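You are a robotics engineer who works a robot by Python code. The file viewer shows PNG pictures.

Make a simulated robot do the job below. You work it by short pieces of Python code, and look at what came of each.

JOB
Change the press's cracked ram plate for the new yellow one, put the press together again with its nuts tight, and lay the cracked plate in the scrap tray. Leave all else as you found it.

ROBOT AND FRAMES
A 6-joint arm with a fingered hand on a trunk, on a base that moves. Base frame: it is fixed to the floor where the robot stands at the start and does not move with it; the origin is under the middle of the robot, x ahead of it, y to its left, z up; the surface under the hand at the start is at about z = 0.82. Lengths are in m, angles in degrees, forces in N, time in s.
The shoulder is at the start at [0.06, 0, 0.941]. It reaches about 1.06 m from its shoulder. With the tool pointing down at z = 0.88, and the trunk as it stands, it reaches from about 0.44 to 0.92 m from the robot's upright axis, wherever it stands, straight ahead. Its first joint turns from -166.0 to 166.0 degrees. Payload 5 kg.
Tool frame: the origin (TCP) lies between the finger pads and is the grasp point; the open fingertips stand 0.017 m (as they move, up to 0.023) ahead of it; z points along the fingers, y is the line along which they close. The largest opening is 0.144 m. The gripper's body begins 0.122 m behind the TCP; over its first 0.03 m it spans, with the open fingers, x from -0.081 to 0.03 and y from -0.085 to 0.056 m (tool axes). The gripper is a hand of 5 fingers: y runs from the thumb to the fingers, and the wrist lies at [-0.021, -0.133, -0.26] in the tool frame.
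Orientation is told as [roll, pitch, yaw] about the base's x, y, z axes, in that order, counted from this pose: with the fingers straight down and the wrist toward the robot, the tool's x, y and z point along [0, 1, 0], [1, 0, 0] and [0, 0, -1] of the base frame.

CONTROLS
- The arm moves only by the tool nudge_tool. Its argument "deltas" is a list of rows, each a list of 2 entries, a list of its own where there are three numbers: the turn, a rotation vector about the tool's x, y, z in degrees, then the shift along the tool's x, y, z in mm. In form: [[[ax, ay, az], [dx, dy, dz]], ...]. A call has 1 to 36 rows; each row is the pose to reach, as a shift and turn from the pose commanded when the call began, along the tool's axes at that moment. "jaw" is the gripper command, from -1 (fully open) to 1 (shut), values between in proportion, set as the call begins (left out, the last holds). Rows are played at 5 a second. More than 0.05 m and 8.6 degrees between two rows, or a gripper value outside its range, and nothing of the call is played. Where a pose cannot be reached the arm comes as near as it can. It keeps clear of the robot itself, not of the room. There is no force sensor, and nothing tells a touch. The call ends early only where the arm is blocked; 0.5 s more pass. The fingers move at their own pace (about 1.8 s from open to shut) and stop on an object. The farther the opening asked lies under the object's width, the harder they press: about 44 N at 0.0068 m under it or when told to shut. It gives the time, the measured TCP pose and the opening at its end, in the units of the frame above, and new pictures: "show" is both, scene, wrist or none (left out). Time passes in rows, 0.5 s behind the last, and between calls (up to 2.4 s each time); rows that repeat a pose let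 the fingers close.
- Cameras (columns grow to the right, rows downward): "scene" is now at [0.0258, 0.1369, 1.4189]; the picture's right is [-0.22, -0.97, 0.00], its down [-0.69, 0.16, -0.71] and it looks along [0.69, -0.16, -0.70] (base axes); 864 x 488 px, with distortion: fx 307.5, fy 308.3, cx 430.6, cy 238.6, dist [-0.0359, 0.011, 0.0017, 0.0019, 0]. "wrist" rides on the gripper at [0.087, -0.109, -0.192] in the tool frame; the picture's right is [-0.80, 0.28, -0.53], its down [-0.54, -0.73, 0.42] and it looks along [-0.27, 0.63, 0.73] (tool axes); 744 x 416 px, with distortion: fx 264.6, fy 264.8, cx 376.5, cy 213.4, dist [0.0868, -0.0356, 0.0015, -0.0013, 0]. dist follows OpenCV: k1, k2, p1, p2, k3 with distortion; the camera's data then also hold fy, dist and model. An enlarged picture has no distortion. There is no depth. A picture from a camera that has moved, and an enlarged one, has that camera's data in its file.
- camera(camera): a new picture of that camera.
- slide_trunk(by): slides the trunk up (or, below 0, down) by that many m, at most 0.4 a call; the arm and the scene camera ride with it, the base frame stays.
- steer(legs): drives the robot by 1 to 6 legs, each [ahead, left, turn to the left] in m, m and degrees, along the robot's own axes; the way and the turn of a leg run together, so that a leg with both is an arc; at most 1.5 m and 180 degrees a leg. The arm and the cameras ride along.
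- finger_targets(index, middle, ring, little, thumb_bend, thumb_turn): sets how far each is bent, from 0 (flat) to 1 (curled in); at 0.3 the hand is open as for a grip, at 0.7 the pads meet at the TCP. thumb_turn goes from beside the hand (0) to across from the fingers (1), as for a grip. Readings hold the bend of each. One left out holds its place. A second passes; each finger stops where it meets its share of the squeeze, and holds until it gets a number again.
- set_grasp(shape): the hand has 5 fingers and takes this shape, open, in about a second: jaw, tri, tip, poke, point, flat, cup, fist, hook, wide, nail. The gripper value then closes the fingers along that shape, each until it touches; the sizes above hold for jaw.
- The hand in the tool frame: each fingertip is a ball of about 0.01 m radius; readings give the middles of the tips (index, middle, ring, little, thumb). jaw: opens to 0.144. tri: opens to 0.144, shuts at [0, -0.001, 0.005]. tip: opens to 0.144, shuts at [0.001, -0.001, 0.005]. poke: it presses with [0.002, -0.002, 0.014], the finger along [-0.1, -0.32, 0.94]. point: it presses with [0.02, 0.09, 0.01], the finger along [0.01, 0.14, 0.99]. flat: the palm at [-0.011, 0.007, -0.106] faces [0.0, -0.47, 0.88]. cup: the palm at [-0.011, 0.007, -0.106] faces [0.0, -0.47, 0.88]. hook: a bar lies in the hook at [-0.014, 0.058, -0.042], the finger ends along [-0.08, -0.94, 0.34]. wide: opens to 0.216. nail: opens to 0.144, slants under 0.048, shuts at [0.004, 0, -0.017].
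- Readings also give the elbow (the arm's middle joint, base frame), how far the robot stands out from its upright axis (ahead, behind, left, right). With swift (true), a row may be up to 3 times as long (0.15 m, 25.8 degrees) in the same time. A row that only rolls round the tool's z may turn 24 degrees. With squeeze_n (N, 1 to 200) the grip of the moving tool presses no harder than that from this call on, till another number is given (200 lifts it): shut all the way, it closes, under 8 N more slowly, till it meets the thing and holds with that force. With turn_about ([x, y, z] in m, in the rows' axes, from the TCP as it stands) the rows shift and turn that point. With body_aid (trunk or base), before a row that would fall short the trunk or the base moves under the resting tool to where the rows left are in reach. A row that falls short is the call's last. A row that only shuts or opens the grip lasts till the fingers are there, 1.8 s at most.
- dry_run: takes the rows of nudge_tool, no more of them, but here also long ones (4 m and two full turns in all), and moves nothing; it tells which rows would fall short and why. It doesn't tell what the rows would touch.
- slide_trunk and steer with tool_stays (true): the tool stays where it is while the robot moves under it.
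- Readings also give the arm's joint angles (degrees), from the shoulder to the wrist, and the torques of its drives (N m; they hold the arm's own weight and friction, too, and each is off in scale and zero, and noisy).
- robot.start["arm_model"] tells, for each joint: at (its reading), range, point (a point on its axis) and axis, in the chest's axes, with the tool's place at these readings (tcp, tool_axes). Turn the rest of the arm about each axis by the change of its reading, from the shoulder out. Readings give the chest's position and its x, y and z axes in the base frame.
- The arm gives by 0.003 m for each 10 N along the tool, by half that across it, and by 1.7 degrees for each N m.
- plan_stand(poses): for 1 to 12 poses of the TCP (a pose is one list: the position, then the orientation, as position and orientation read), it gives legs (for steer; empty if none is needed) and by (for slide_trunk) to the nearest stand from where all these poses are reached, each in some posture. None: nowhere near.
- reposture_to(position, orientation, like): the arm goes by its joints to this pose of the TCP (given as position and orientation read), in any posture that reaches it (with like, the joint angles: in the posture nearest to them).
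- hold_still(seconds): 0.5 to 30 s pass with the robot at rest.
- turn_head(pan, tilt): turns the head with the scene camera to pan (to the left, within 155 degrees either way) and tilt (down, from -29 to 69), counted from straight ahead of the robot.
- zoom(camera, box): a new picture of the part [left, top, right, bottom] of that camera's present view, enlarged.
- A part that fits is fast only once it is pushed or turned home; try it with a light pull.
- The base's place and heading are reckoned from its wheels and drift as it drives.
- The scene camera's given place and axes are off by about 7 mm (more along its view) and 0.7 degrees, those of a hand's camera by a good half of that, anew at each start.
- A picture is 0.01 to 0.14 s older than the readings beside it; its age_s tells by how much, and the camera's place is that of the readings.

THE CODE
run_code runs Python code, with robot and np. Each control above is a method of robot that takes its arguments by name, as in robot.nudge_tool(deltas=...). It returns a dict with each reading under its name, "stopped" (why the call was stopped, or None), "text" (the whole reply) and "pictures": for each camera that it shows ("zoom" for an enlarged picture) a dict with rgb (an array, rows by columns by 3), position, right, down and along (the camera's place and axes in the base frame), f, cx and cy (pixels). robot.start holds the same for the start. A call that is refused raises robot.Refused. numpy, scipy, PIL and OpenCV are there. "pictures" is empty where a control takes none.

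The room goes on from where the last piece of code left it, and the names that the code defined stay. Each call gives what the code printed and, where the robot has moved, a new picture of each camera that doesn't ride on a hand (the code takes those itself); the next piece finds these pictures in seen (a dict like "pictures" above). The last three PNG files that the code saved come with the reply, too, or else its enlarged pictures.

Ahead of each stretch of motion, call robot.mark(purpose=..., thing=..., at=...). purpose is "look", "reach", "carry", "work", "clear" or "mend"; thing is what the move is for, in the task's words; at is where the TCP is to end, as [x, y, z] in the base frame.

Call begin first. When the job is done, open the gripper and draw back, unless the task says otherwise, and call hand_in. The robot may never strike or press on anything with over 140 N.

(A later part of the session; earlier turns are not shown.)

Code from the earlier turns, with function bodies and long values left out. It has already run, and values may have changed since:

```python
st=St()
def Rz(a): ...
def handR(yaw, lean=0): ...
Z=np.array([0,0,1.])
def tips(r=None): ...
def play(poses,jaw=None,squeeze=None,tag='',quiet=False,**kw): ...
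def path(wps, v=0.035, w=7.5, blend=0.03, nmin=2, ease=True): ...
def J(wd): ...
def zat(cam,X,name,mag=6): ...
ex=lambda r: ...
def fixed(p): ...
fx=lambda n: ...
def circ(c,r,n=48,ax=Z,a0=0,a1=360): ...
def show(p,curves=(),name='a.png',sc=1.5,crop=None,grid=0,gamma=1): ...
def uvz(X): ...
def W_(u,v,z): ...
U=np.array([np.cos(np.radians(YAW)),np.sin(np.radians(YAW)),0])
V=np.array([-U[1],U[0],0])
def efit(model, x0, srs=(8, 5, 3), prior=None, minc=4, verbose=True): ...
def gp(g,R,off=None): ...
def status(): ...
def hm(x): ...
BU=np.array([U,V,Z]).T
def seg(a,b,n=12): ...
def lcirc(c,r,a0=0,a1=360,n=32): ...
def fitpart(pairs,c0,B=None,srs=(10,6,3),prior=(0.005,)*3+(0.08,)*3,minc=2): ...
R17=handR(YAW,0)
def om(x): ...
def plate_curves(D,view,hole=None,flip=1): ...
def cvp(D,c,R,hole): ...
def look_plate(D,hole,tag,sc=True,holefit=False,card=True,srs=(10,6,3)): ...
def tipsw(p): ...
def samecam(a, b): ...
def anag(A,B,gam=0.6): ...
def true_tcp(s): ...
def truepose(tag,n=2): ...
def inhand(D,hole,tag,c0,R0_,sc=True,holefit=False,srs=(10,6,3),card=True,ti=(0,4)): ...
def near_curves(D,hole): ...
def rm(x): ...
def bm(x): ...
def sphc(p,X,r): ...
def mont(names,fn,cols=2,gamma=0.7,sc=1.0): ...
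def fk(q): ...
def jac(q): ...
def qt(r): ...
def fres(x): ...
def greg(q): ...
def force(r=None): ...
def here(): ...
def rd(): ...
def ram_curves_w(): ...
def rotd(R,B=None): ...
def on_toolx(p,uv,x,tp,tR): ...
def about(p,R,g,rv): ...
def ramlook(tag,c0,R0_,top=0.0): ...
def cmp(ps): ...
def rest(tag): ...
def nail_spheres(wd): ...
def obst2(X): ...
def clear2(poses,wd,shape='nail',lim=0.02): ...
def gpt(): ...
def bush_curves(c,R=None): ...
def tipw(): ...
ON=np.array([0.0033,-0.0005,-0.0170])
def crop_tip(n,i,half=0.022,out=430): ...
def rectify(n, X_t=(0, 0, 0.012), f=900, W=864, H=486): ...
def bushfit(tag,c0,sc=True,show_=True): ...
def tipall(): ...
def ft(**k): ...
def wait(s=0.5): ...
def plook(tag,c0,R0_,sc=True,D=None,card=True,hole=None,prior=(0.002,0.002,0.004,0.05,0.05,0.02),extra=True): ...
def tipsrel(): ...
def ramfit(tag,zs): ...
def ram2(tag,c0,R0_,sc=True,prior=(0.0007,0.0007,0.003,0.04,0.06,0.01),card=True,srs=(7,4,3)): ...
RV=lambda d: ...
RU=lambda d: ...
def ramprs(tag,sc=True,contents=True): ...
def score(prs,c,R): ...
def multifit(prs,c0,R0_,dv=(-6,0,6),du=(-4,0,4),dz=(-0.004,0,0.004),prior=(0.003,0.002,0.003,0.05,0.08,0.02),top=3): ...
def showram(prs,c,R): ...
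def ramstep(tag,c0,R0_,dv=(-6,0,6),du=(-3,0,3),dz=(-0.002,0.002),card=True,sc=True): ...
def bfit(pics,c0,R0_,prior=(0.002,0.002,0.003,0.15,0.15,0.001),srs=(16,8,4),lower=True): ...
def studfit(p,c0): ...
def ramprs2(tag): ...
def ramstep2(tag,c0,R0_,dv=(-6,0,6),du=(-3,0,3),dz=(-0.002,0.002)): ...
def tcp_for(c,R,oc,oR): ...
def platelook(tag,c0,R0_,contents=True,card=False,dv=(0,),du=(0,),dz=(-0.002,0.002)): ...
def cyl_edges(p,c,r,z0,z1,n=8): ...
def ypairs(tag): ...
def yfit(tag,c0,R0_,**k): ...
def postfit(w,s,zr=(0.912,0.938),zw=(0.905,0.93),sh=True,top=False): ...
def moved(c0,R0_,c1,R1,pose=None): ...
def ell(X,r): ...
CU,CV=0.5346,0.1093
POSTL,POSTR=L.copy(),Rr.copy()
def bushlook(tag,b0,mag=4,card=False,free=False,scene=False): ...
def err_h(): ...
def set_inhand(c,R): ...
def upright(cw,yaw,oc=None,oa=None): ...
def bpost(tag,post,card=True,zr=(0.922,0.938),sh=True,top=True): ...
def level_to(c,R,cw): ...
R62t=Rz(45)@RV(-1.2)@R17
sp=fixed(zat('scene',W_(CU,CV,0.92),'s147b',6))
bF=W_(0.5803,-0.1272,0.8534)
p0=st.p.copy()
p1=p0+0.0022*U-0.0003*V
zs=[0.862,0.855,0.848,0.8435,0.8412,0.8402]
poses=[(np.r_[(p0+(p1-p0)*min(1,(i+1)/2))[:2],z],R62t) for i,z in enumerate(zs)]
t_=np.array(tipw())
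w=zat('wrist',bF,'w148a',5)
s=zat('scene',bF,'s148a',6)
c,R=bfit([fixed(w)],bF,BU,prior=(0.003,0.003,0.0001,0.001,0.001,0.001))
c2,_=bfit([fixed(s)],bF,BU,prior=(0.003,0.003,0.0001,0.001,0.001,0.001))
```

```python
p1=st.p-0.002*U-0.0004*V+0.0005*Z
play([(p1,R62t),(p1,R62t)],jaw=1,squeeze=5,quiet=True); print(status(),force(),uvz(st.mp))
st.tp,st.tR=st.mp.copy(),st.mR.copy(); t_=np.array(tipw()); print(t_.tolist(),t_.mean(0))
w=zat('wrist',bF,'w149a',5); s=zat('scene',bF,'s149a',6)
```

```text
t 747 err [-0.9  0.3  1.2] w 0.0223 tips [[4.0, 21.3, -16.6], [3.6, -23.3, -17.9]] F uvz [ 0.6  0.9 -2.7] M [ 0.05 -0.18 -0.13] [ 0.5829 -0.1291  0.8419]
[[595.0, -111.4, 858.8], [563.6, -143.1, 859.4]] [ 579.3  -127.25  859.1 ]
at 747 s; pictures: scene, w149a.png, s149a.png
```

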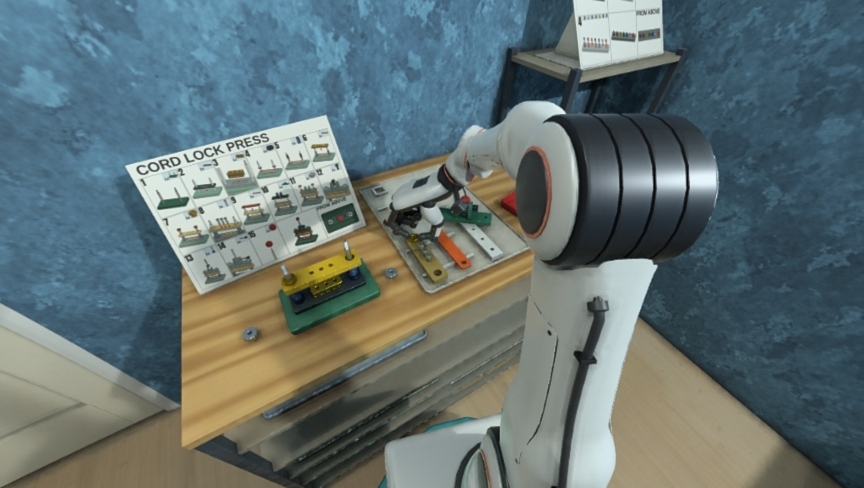

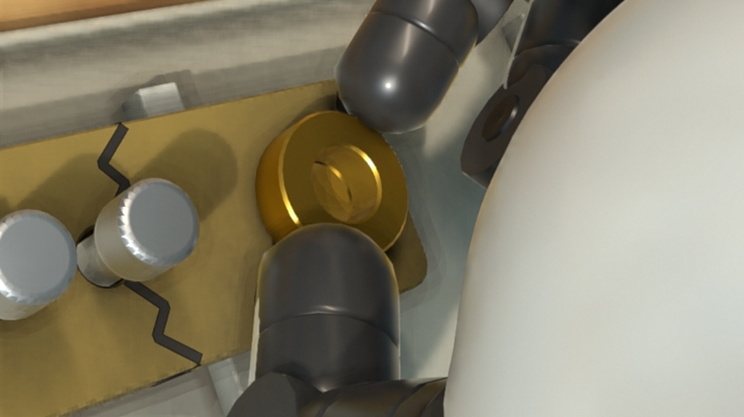

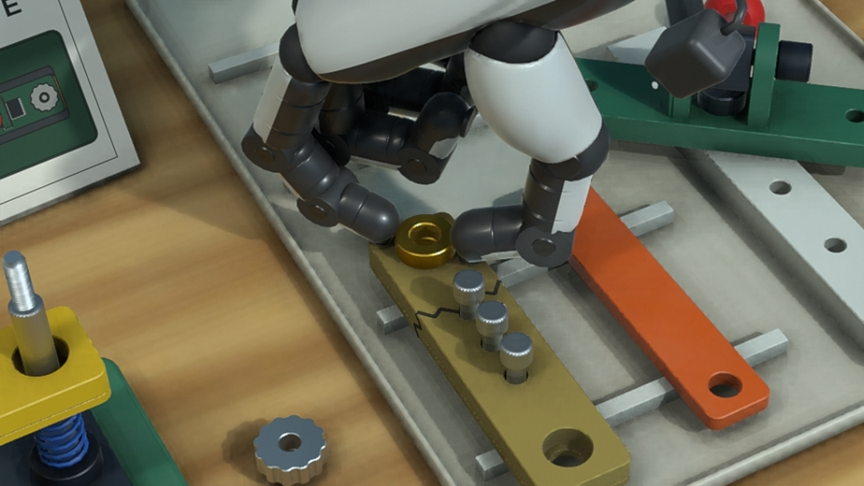

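```python
p0=st.p.copy()
robot.mark(purpose='carry',thing='second bushing',at=list(map(float,gp(POSTR+0.936*Z,R17,ON)[0])))
play([(p0+dz*Z,R62t) for dz in (0.001,0.003,0.006,0.011,0.018,0.026)],quiet=True); print(status(),force(),uvz(st.mp))
c,R=bushlook('150',bF+0.025*Z,mag=5,free=True,scene=True)
print(tipw()); set_inhand(c,R); print(st.oc,st.oa)
```

```text
t 749 err [-3.3 -0.7  1. ] w 0.0169 tips [[4.2, 17.4, -16.4], [3.0, -22.3, -18.1]] F uvz [-0.3  0.2 -3.2] M [ 0.2  -0.4  -0.09] [ 0.5803 -0.1293  0.8677]
fit: n 92 med|res| 0.95
 bushing top [ 578.6 -128.   881.4] [7.44 4.8  0.  ]
[[589.5, -114.2, 884.3], [562.1, -143.0, 885.4]]
[ 0.0021 -0.0001 -0.0137] [-0.1558 -0.0165 -0.9877]
at 749 s; pictures: scene, s150a.png, a.png, b.png
```

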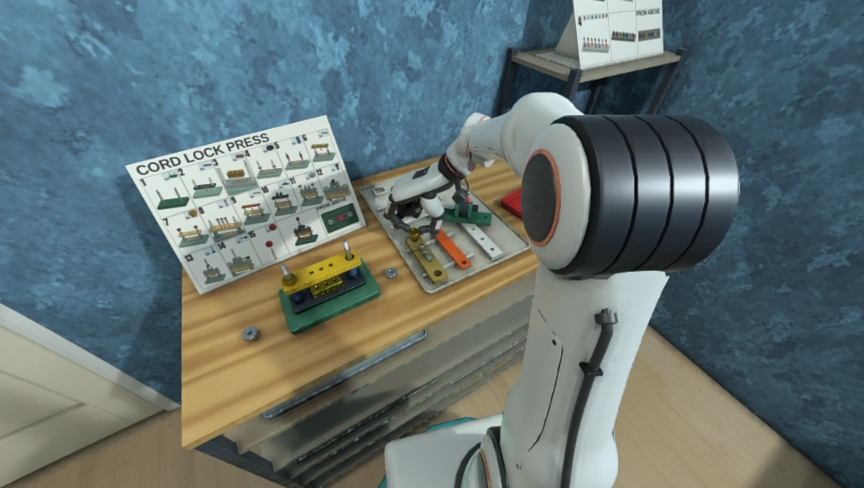

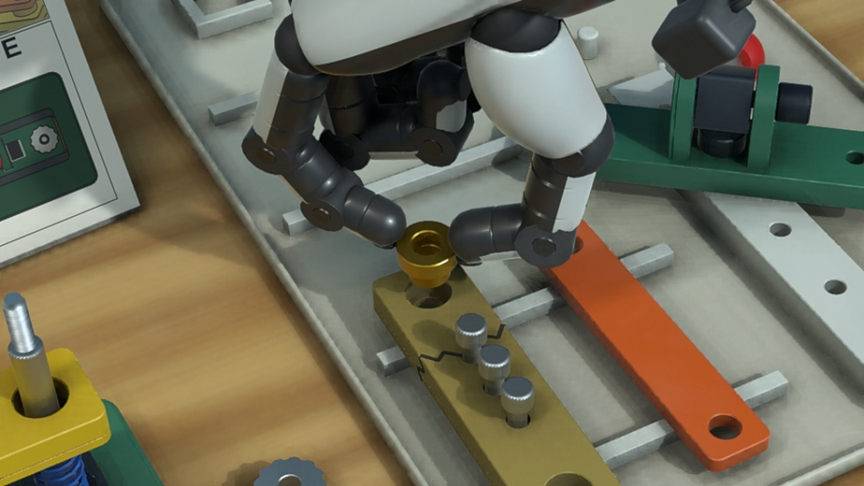

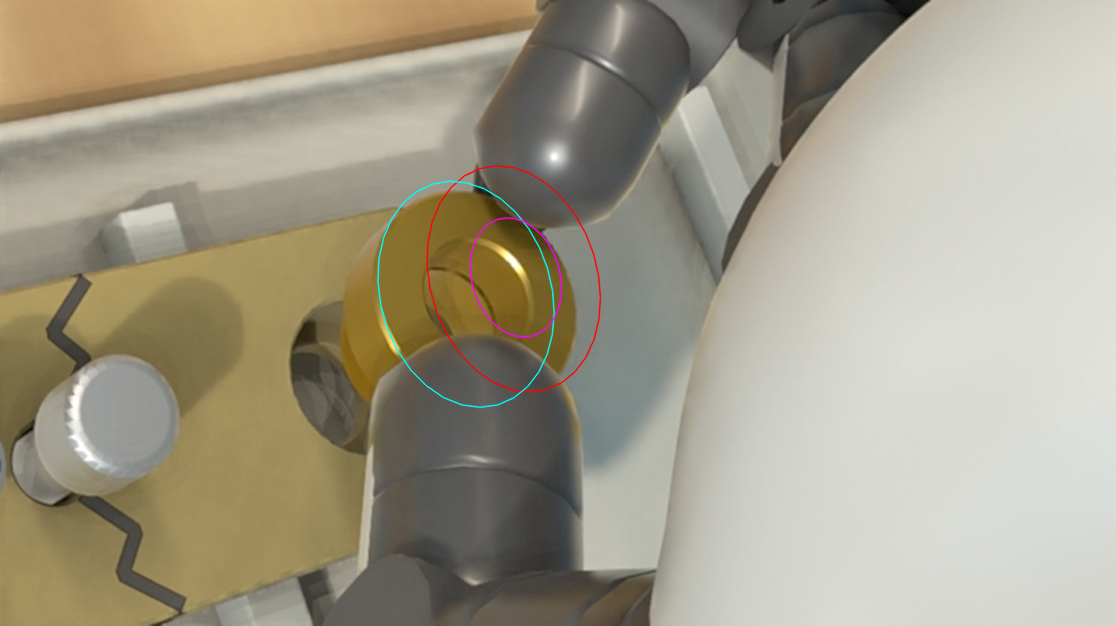

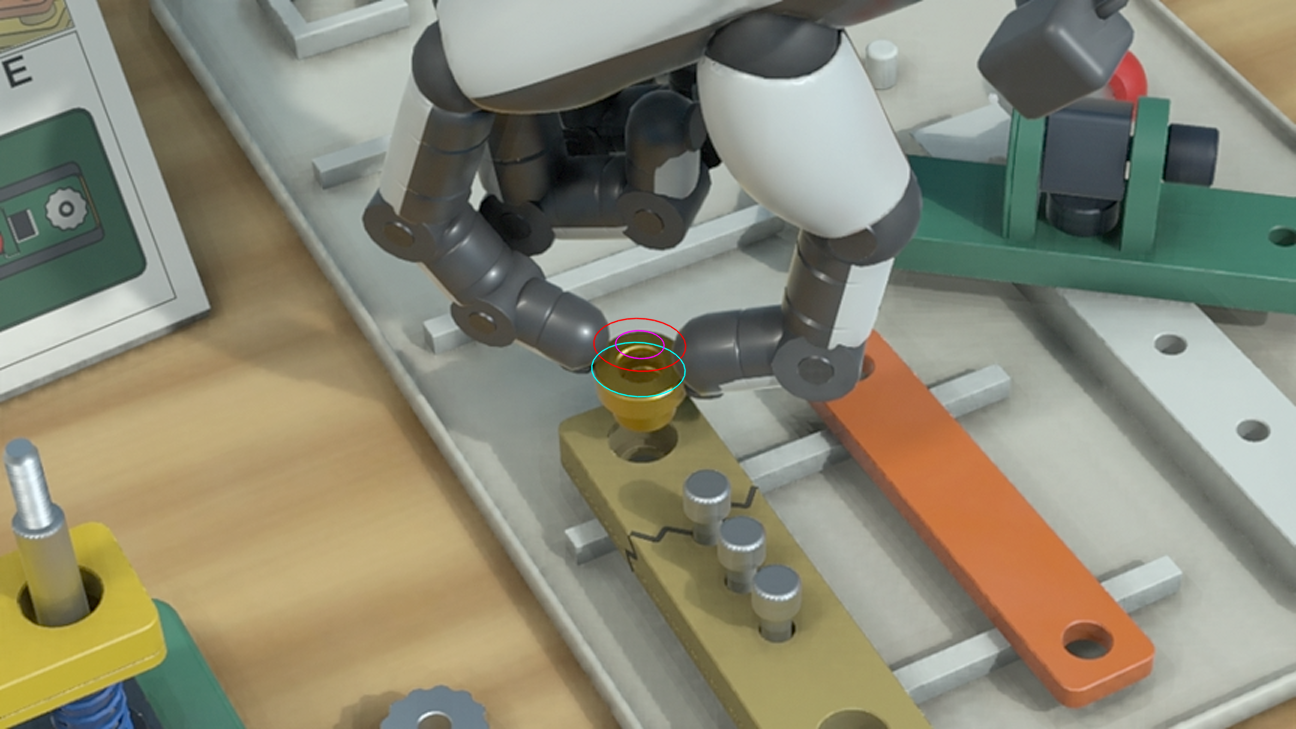

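```python
pics=[fx('w150a'),fx('s150a')]
def bmulti(pics,c0,R0_,dz=(-0.002,0,0.002)):
    PR=[]
    for p in pics:
        d=R0_.T@(p['position']-c0); a=np.degrees(np.arctan2(d[1],d[0]))
        PR.append((p,[lcirc([0,0,0],0.0124),lcirc([0,0,0],0.0069),lcirc([0,0,-0.0080],0.013,a-70,a+70,16)]))
    return multifit(PR,c0,R0_,dv=(-6,0,6),du=(-6,0,6),dz=dz,prior=(0.002,0.002,0.003,0.1,0.1,0.001))
c,R=bmulti(pics,st.tp+st.tR@np.array([0.004,-0.0025,-0.0105]),BU)
for p,n in zip(pics,('a.png','b.png')): show(p,bush_curves(c,R)+[c+lcirc([0,0,-0.0177],0.0086)@R.T],n,gamma=0.7)
set_inhand(c,R); print(st.oc,st.oa)
```

```text
86 [ 577.7 -127.6  874.9] [-3.6  -5.51 -0.19]
  86 [ 577.6 -127.6  875. ] [-3.84 -5.33 -0.08]
  86 [ 577.7 -127.6  874.9] [-3.81 -5.19  0.  ]
[ 0.003  -0.0006 -0.0072] [ 0.1069 -0.0081 -0.9942]
at 749 s; pictures: a.png, b.png
```

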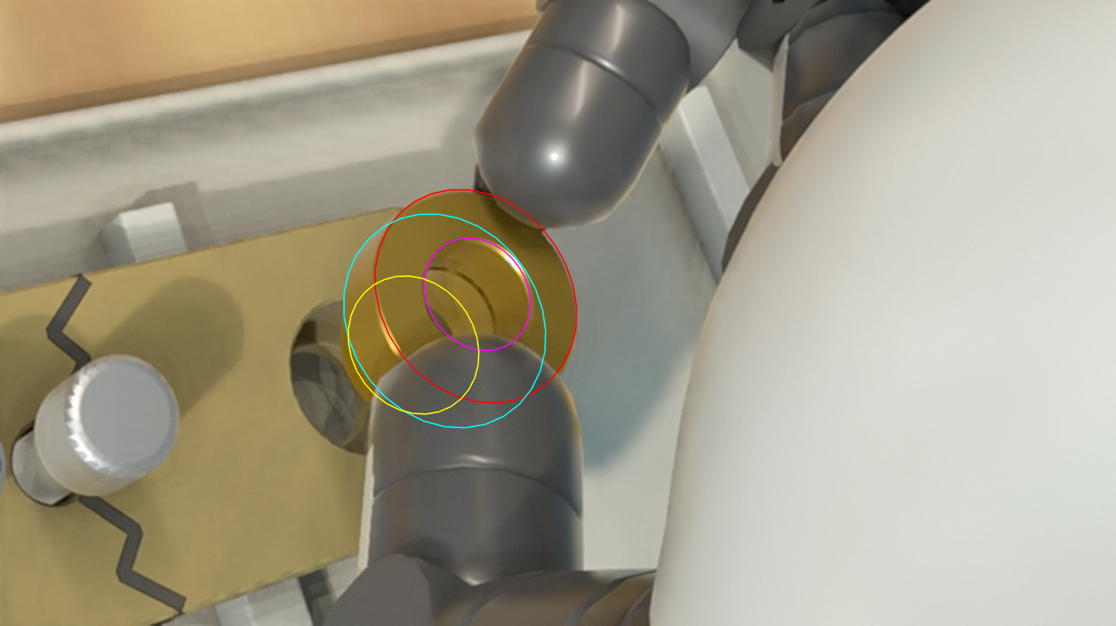

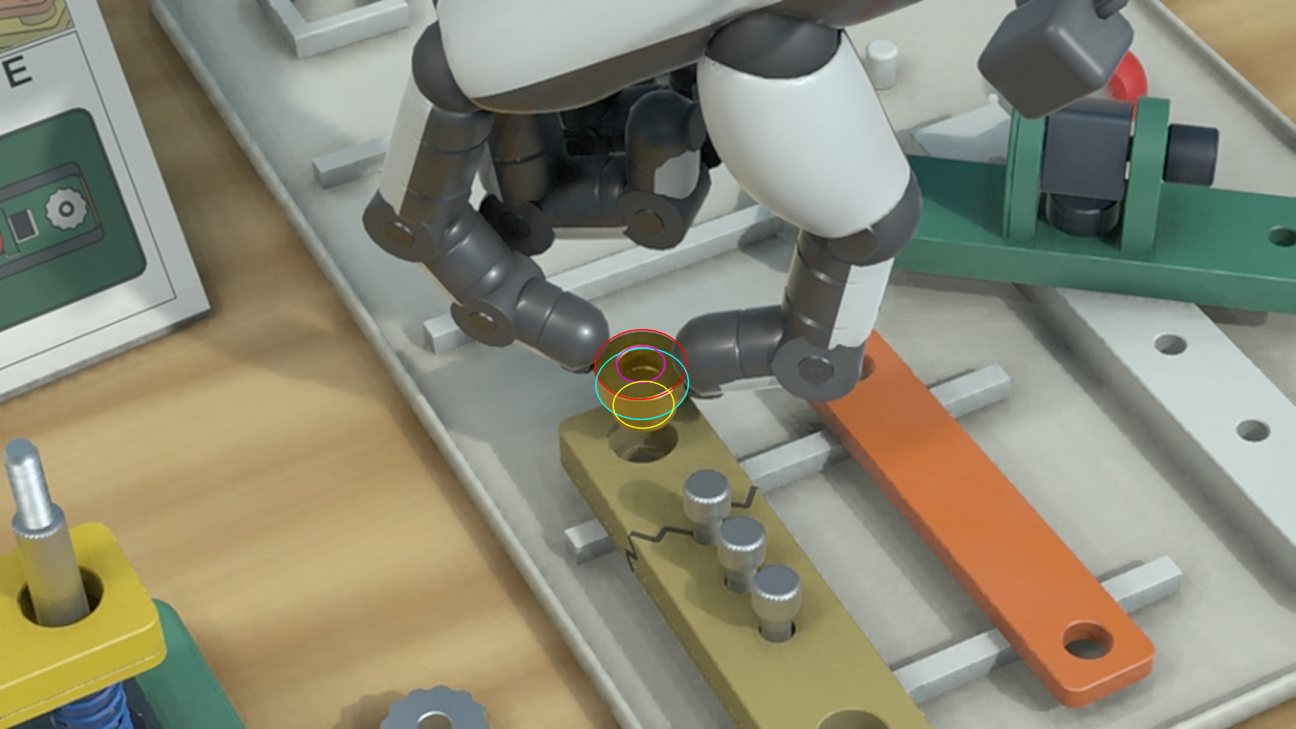

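```python
st.oc=np.array([0.0036,-0.002,-0.0092]); st.oa=np.array([0.06,-0.01,-0.998]); st.oa/=np.linalg.norm(st.oa)
tg=upright(POSTR+0.9895*Z,100); tg=(tg[0]+0.001*U,tg[1])
mid=upright(W_(0.56,-0.07,0.975),80)
mid2=upright(W_(0.54,0.015,0.998),96)
poses=path([(st.p+0.03*Z,st.R),mid,mid2,tg],v=0.024,w=4.5,blend=0.025)
print(len(poses),clear2(poses,0.02))
play(poses,quiet=True); print(status(),force(),uvz(st.mp))
def bpost(tag,post,card=True,zr=(0.922,0.938),multi=True):
    if card: truepose(tag)
    else: st.tp,st.tR=st.mp.copy(),st.mR.copy()
    c0=st.tp+st.tR@st.oc
    w=fixed(zat('wrist',c0-0.02*Z,'w'+tag+'a',4)); s=fixed(zat('scene',c0-0.015*Z,'s'+tag+'a',6))
    a=st.tR@st.oa; k=np.cross(Z,a); R0_=ex(k)@BU
    c,R=bmulti([w,s],c0,R0_) if multi else bfit([w,s],c0,R0_,prior=(0.002,0.002,0.003,0.1,0.1,0.001))
    def model(x):
        P_=post+x[0]*U+x[1]*V; o=[]
        for p in (w,s):
            if zr: o+=[(p,e) for e in cyl_edges(p,P_.copy(),0.006,*zr)]
        return o
    x=efit(model,np.zeros(2),srs=(10,5,3),prior=np.array([0.002,0.002]),minc=2); P_=post+x[0]*U+x[1]*V
    print(' post',(uvz(P_)*1000).round(1),' bush bottom - post',(uvz(c-0.0177*R[:,2]-P_)*1000).round(1))
    ex_=[circ(P_+0.965*Z,0.0029),circ(P_+0.942*Z,0.006),c+lcirc([0,0,-0.0177],0.0086)@R.T]
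    for p,n in ((w,'a.png'),(s,'b.png')): show(p,bush_curves(c,R)+ex_+[e for q,e in model(x) if q is p],n,gamma=0.7)
    set_inhand(c,R); print(st.oc,st.oa)
    return c,R,P_
c,R,P_=bpost('151',POSTR)
```

```text
13 {}
t 752 err [-0.8  1.  -1.9] w 0.0169 tips [[4.2, 17.4, -16.4], [3.0, -22.3, -18.1]] F uvz [-0.3  0.9 -1.7] M [0.11 0.08 0.1 ] [0.5394 0.0502 0.9782]
true-cmd uvz mm [-0.6  2.2 -1.5] z 0.9786
  95 [534.6  50.2 988.3] [-1.83 -2.65 -0.13]
  95 [534.5  50.2 988.3] [-1.88 -2.79 -0.22]
  95 [534.5  50.2 988.3] [-1.74 -2.71 -0.14]
fit: n 33 med|res| 0.14
 post [536.2  47.6   0. ]  bush bottom - post [ -0.8   2.  970.6]
[ 0.0052 -0.0018 -0.0094] [ 0.111   0.009  -0.9938]
at 752 s; pictures: scene, s151a.png, a.png, b.png
```

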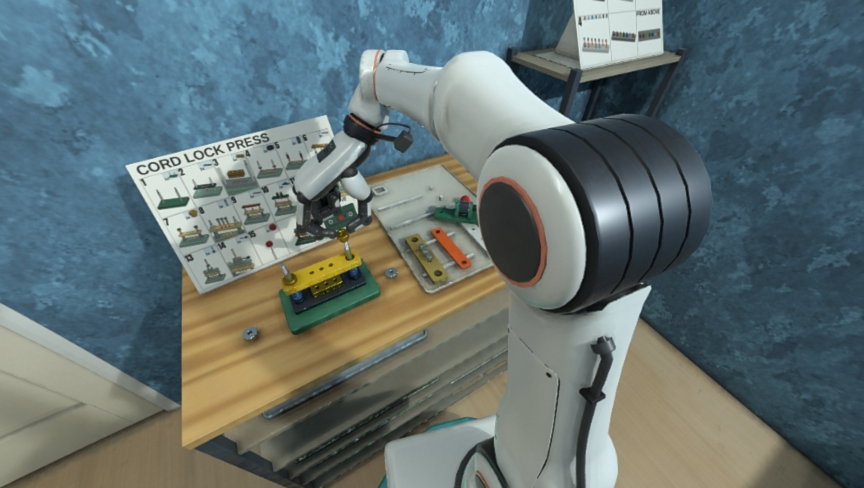

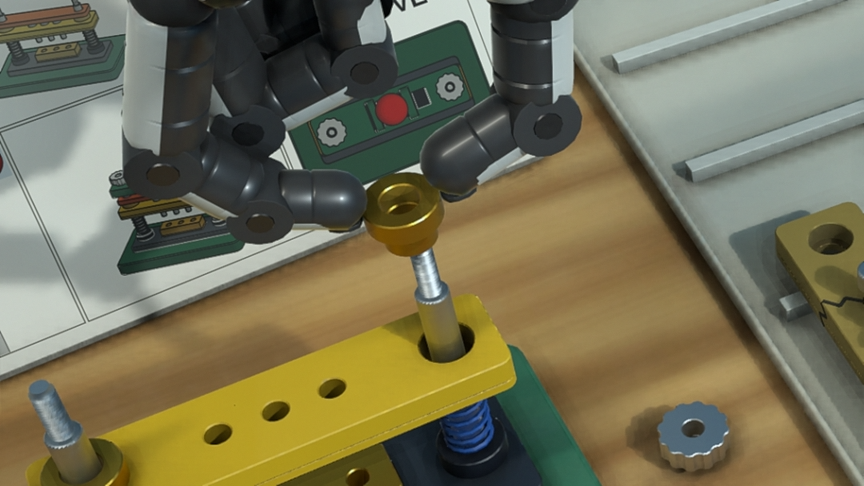

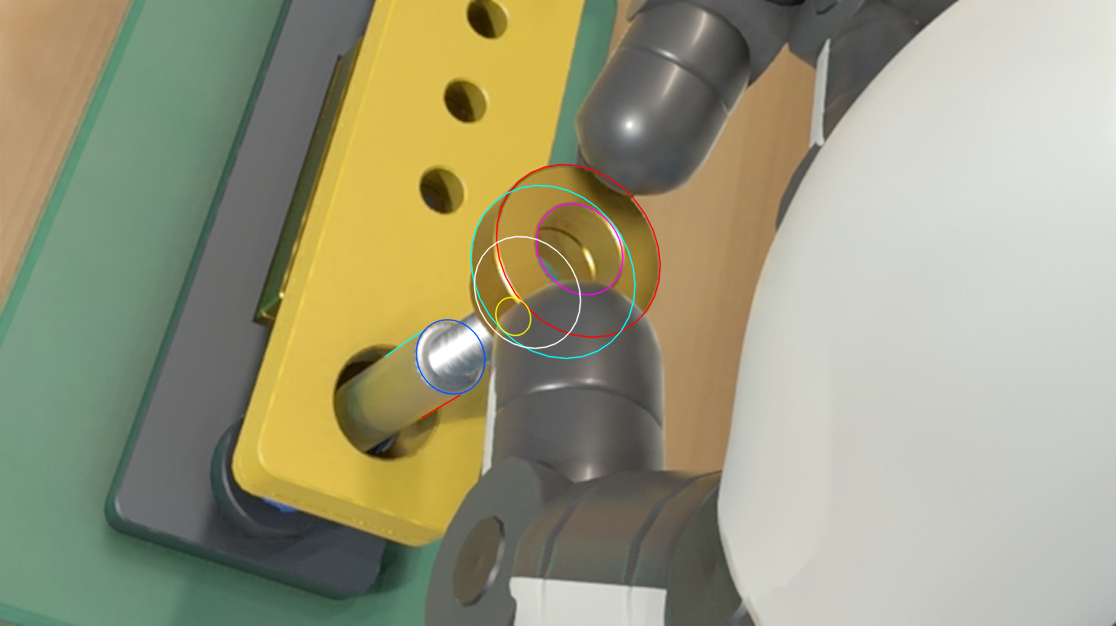

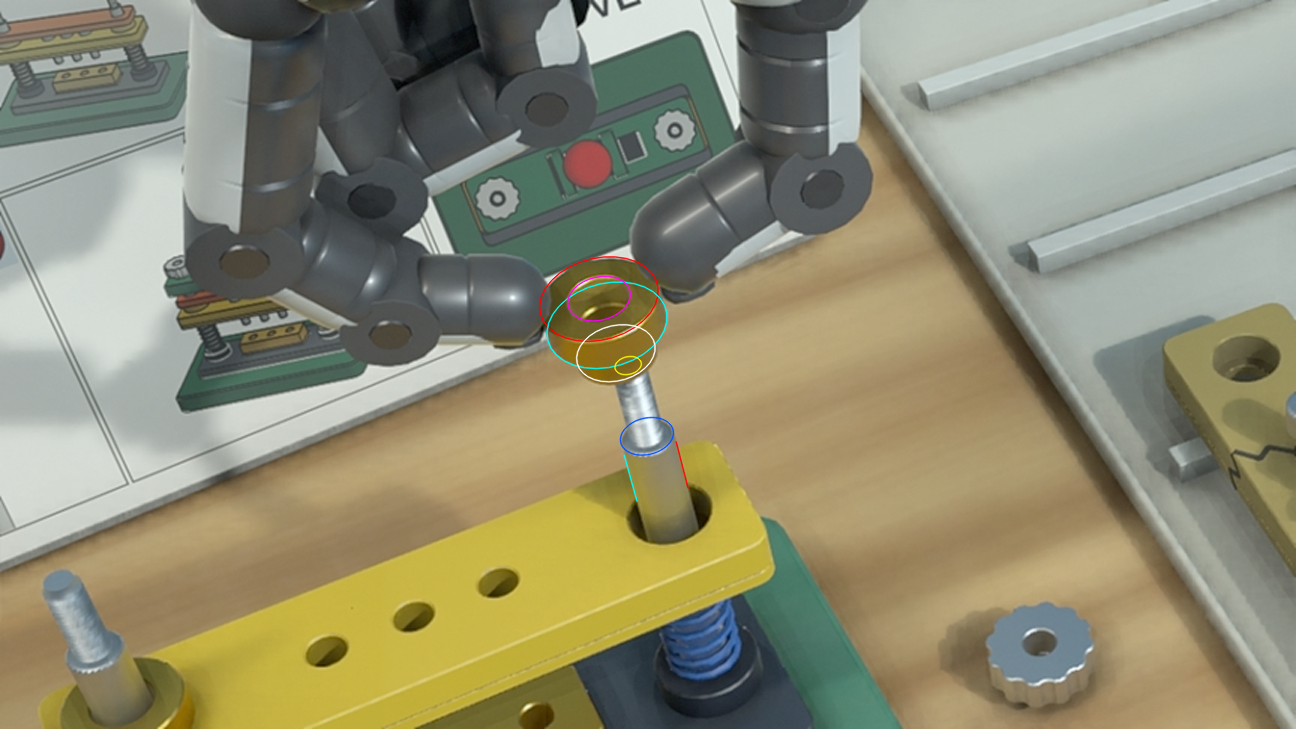

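```python
a=level_to(c,R,P_+0.9858*Z+0.0003*V); b=level_to(c,R,P_+0.9635*Z+0.0003*V)
poses=[a]+[(a[0]+(b[0]-a[0])*t,b[1]) for t in (0.06,0.22,0.47,0.72,0.9,1.0)]
play(poses,quiet=True); print(status(),force(),uvz(st.mp))
c,R,P_=bpost('152',P_,multi=False)
```

```text
t 754 err [-0.1  0.5  0.9] w 0.0169 tips [[4.2, 17.4, -16.4], [3.0, -22.3, -18.1]] F uvz [-1.4  0.3 -2.9] M [ 0.34 -0.11 -0.01] [0.5412 0.0474 0.9559]
true-cmd uvz mm [-0.   0.9  0.4] z 0.9554
fit: n 143 med|res| 0.45
 bushing top [536.6  46.4 965.4] [ 0.08 -0.01  0.  ]
fit: n 29 med|res| 0.19
 post [536.2  47.7   0. ]  bush bottom - post [  0.4  -1.2 947.7]
[ 0.0053 -0.0019 -0.0095] [ 0.1083  0.0147 -0.994 ]
at 754 s; pictures: scene, s152a.png, a.png, b.png
```

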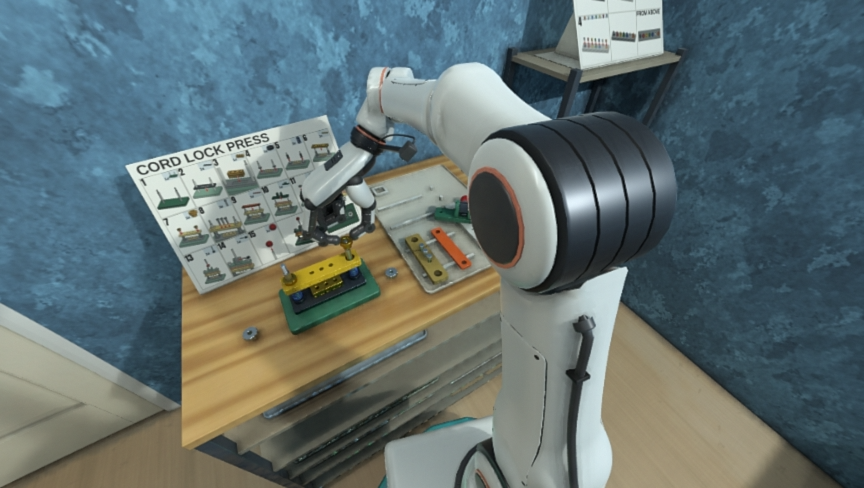

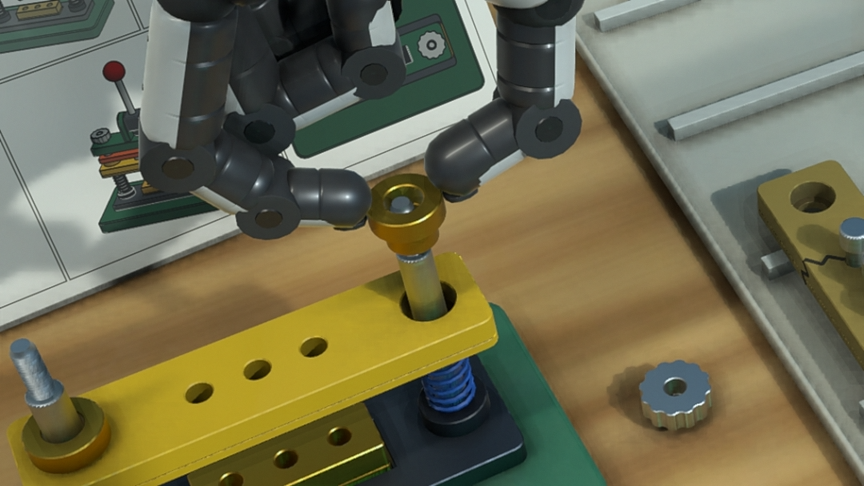

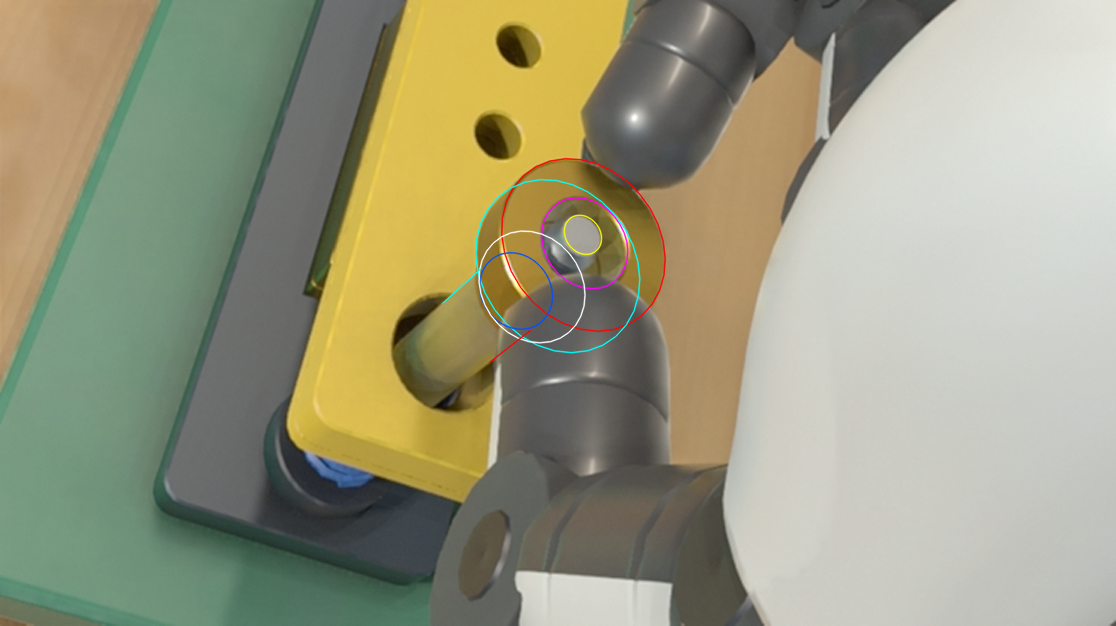

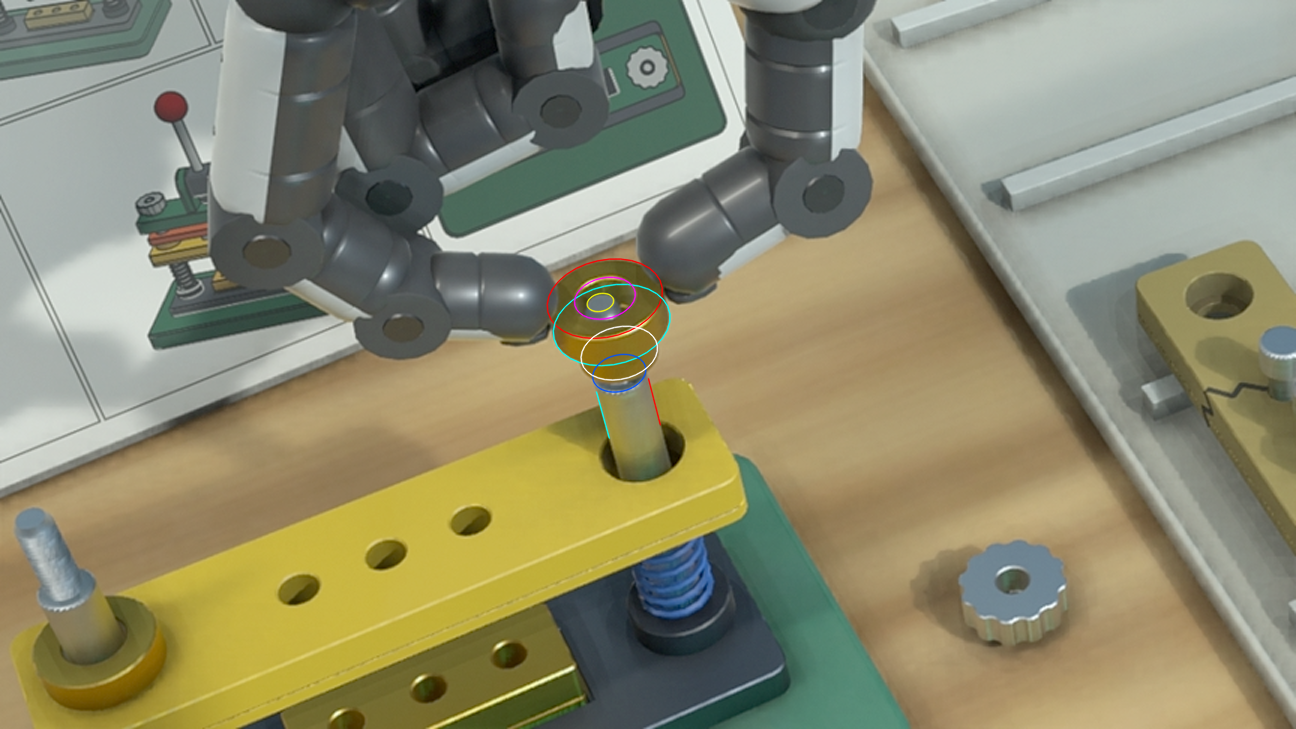

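```python
p0,R0_=here(); p1=p0+0.001*V-0.0003*U
poses=[(p1-dz*Z,R0_) for dz in (0.0015,0.0035,0.0055,0.008,0.012,0.017,0.023,0.028,0.0315,0.0335)]
print(clear2(poses[-1:],0.02))
play(poses,quiet=True); print(status(),force(),uvz(st.mp))
c,R,_=bpost('153',P_,zr=(0.936,0.941),multi=False)
```

```text
{'stack': (14, 0), 'studR': (9, 0), 'postR': (14, 0), 'punch': (7, 0)}
t 756 err [-0.6  1.   1. ] w 0.0159 tips [[3.2, 18.2, -15.0], [3.4, -21.1, -18.7]] F uvz [ 0.1 -0.3 -1.8] M [ 0.27 -0.02  0.02] [0.5406 0.0491 0.9225]
true-cmd uvz mm [-1.   0.8  1.3] z 0.9228
fit: n 136 med|res| 0.56
 bushing top [535.5  47.9 932.2] [-1.34 -2.91 -0.  ]
fit: n 32 med|res| 0.2
 post [536.1  47.6   0. ]  bush bottom - post [  0.3  -0.1 914.5]
[ 0.0052 -0.0013 -0.0089] [ 0.1609  0.0326 -0.9864]
at 756 s; pictures: scene, s153a.png, a.png, b.png
```

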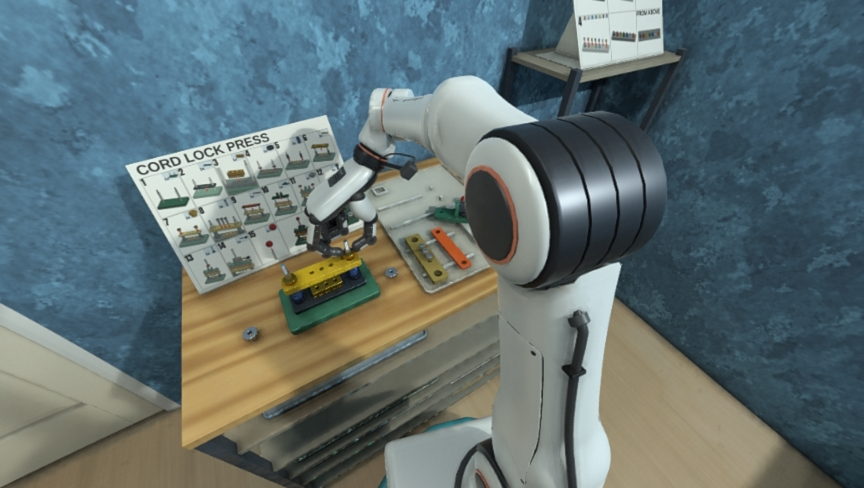

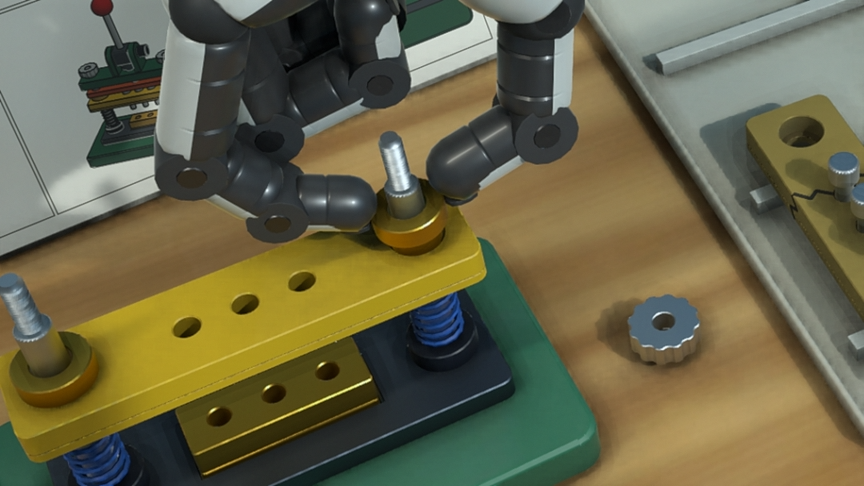

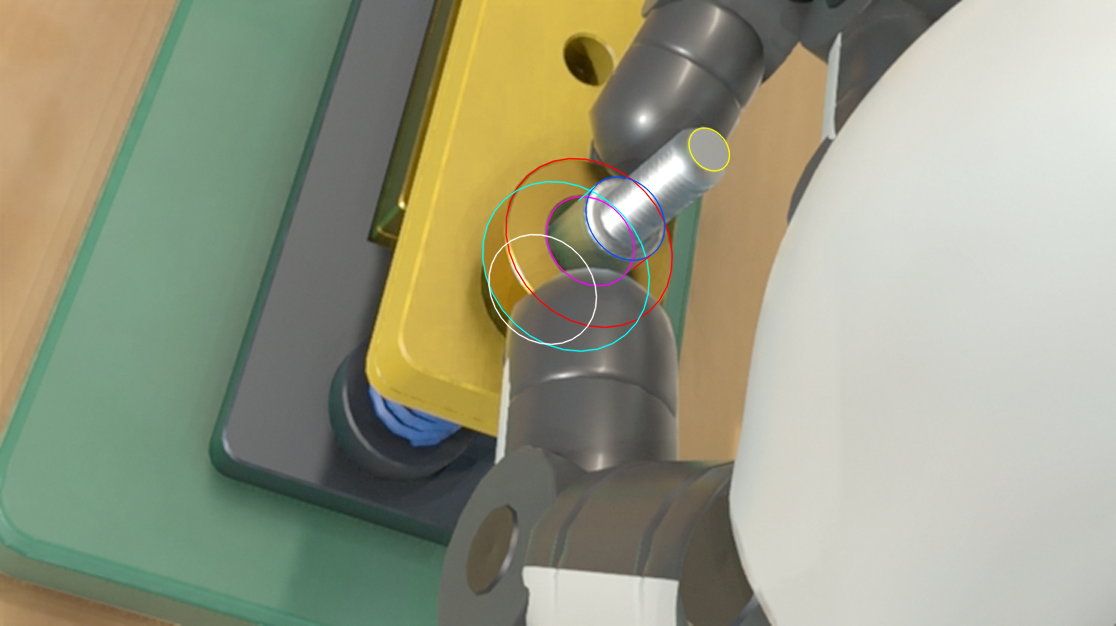

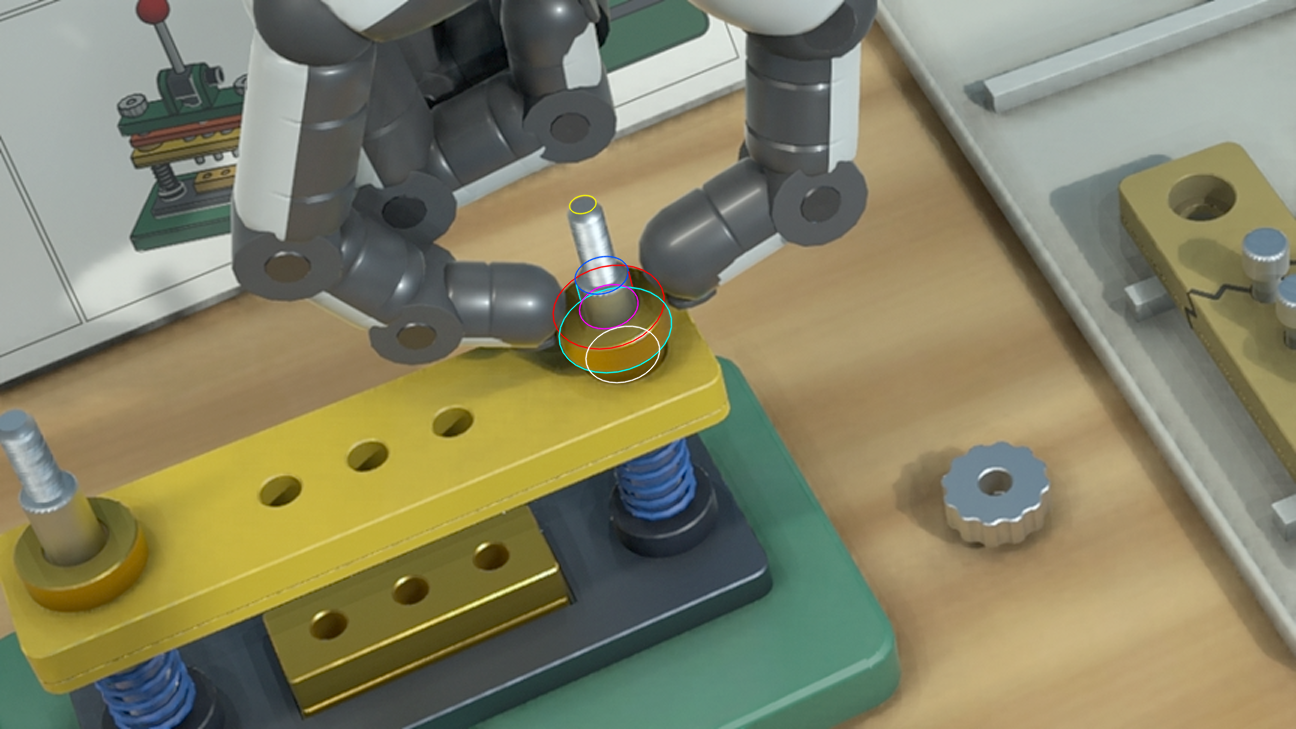

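```python
sp=fixed(zat('scene',W_(0.518,-0.126,0.855),'s153b',6))
PU=[W_(0.5183+k*0.0199,-0.1260-k*0.0004,0.8605) for k in (-1,0,1)]
show(sp,[circ(p,0.0058) for p in PU]+[circ(p-0.008*Z,0.0064) for p in PU],'a.png',sc=3,crop=(260,120,620,360))
```

```text
at 756 s; pictures: s153b.png, a.png
```

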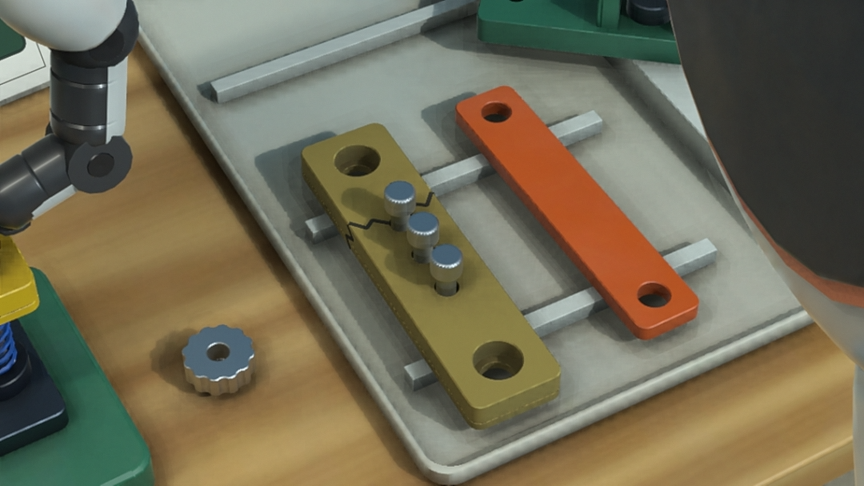

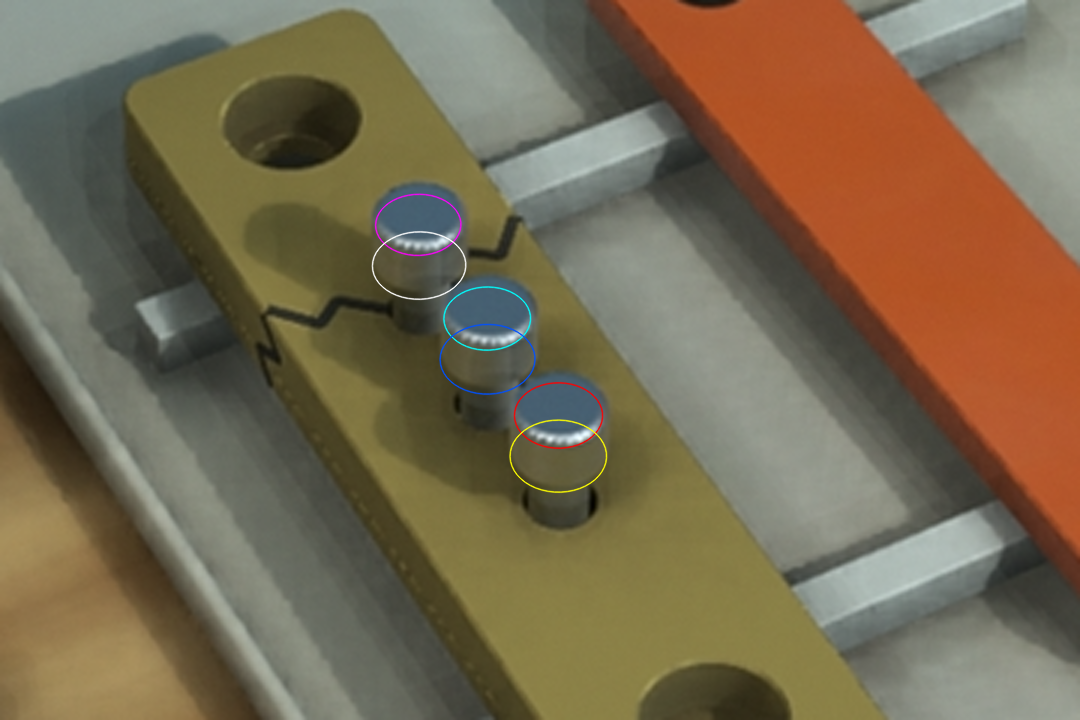

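```python
PU=[W_(0.5183+k*0.0199,-0.1260-k*0.0004,0.8625) for k in (-1,0,1)]
RPK=Rz(87)@RV(-3.0)@R17   # hand yaw 104, pads level
p0,R0_=here()
rel=[(p0-0.0005*Z,R0_)]*3
hov=gp(PU[0]+0.018*Z,RPK,ON)
st.p=rel[-1][0].copy()
up=path([(p0+0.060*Z,R0_),(W_(0.53,-0.03,0.985),handR(102)),(hov[0]+0.04*Z,RPK),hov],v=0.032,w=7,blend=0.02)
st.p=p0.copy()
poses=rel+up
print(len(poses),clear2(poses,0.034))
print([ (uvz(p)*1000).round(0).tolist() for p,_ in poses])
def punch_curves(p,c,R=None,full=True):
    R=BU if R is None else R
    d=R.T@(p['position']-c); a=np.degrees(np.arctan2(d[1],d[0])); t=np.array([-np.sin(np.radians(a)),np.cos(np.radians(a)),0])
    o=[lcirc([0,0,-0.0008],0.0063,a+100,a+260,14)]+[seg(sg*0.0064*t+[0,0,-0.0015],sg*0.0064*t+[0,0,-PHD+0.001],6) for sg in (1,-1)]+[lcirc([0,0,-PHD+0.0004],0.0063,a-70,a+70,12)]
    if full: o+=[seg(sg*0.004*t+[0,0,-PHD-0.007],sg*0.004*t+[0,0,-PLEN+0.002],14) for sg in (1,-1)]+[lcirc([0,0,-PLEN+0.0004],0.0039,a-70,a+70,10)]
    return o
PHD,PLEN=0.0092,0.0395
def world(cv,c,R): return [c+x@R.T for x in cv]
```

```text
15 {'stack': (14, 0), 'studR': (9, 0), 'punch': (6, 0)}
[[541.0, 48.0, 921.0], [541.0, 48.0, 921.0], [541.0, 48.0, 921.0], [541.0, 48.0, 931.0], [541.0, 48.0, 952.0], [540.0, 42.0, 977.0], [536.0, 17.0, 983.0], [532.0, -14.0, 984.0], [527.0, -40.0, 975.0], [520.0, -63.0, 956.0], [513.0, -86.0, 937.0], [507.0, -109.0, 917.0], [502.0, -123.0, 894.0], [502.0, -124.0, 874.0], [502.0, -124.0, 864.0]]
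at 756 s; pictures: none, as the robot has not moved
```

```python
robot.mark(purpose='reach',thing='first punch',at=list(map(float,gp(PU[0]-0.004*Z,RPK,ON)[0])))
play(poses,jaw=J(0.030),quiet=True); print(status(),force(),uvz(st.mp))
def punchlook(tag,c0,R0_=None,full=False,card=False,tilt=0.001,zp=0.002,scene=True,mag=5,off=0.0):
    if card: truepose(tag)
    else: st.tp,st.tR=st.mp.copy(),st.mR.copy()
    R0_=BU if R0_ is None else R0_
    pics=[fixed(zat('wrist',c0-off*Z,'w'+tag+'a',mag))]+([fixed(zat('scene',c0-off*Z,'s'+tag+'a',6))] if scene else [])
    return punchfit(pics,c0,R0_,full,tilt,zp)
def punchfit(pics,c0,R0_,full=False,tilt=0.001,zp=0.002,sel=None):
    PR=[(p,punch_curves(p,c0,R0_,full)) for p in pics]
    if sel: PR=[(p,[cv[i] for i in s_]) for (p,cv),s_ in zip(PR,sel)]
    c,R=fitpart(PR,c0,R0_,prior=(0.002,0.002,zp,tilt,tilt,0.001),srs=(14,8,4))
    print(' punch top',(uvz(c)*1000).round(1),rotd(R),'tip',(uvz(c-PLEN*R[:,2])*1000).round(1))
    for p,n in zip(pics,('a.png','b.png')): show(p,world(punch_curves(p,c,R,full),c,R),n,gamma=0.7)
    return c,R
c,R=punchlook('154',PU[0]); t_=np.array(tipw()); print(t_.tolist(),t_.mean(0))
sp=fixed(zat('scene',W_(CU,CV,0.92),'s154b',6))
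```

```text
t 760 err [-2.5 -3.8  0.5] w 0.0308 tips [[3.3, 26.4, -15.7], [3.4, -27.1, -17.9]] F uvz [-1.2  0.8 -2.6] M [ 0.34 -0.04  0.04] [ 0.4983 -0.1272  0.864 ]
fit: n 77 med|res| 0.57
 punch top [ 496.9 -125.   864.2] [0. 0. 0.] tip [ 496.9 -125.   824.7]
[[496.4, -101.4, 880.9], [493.5, -154.9, 880.7]] [ 494.95 -128.15  880.8 ]
at 760 s; pictures: scene, a.png, b.png, s154b.png
```

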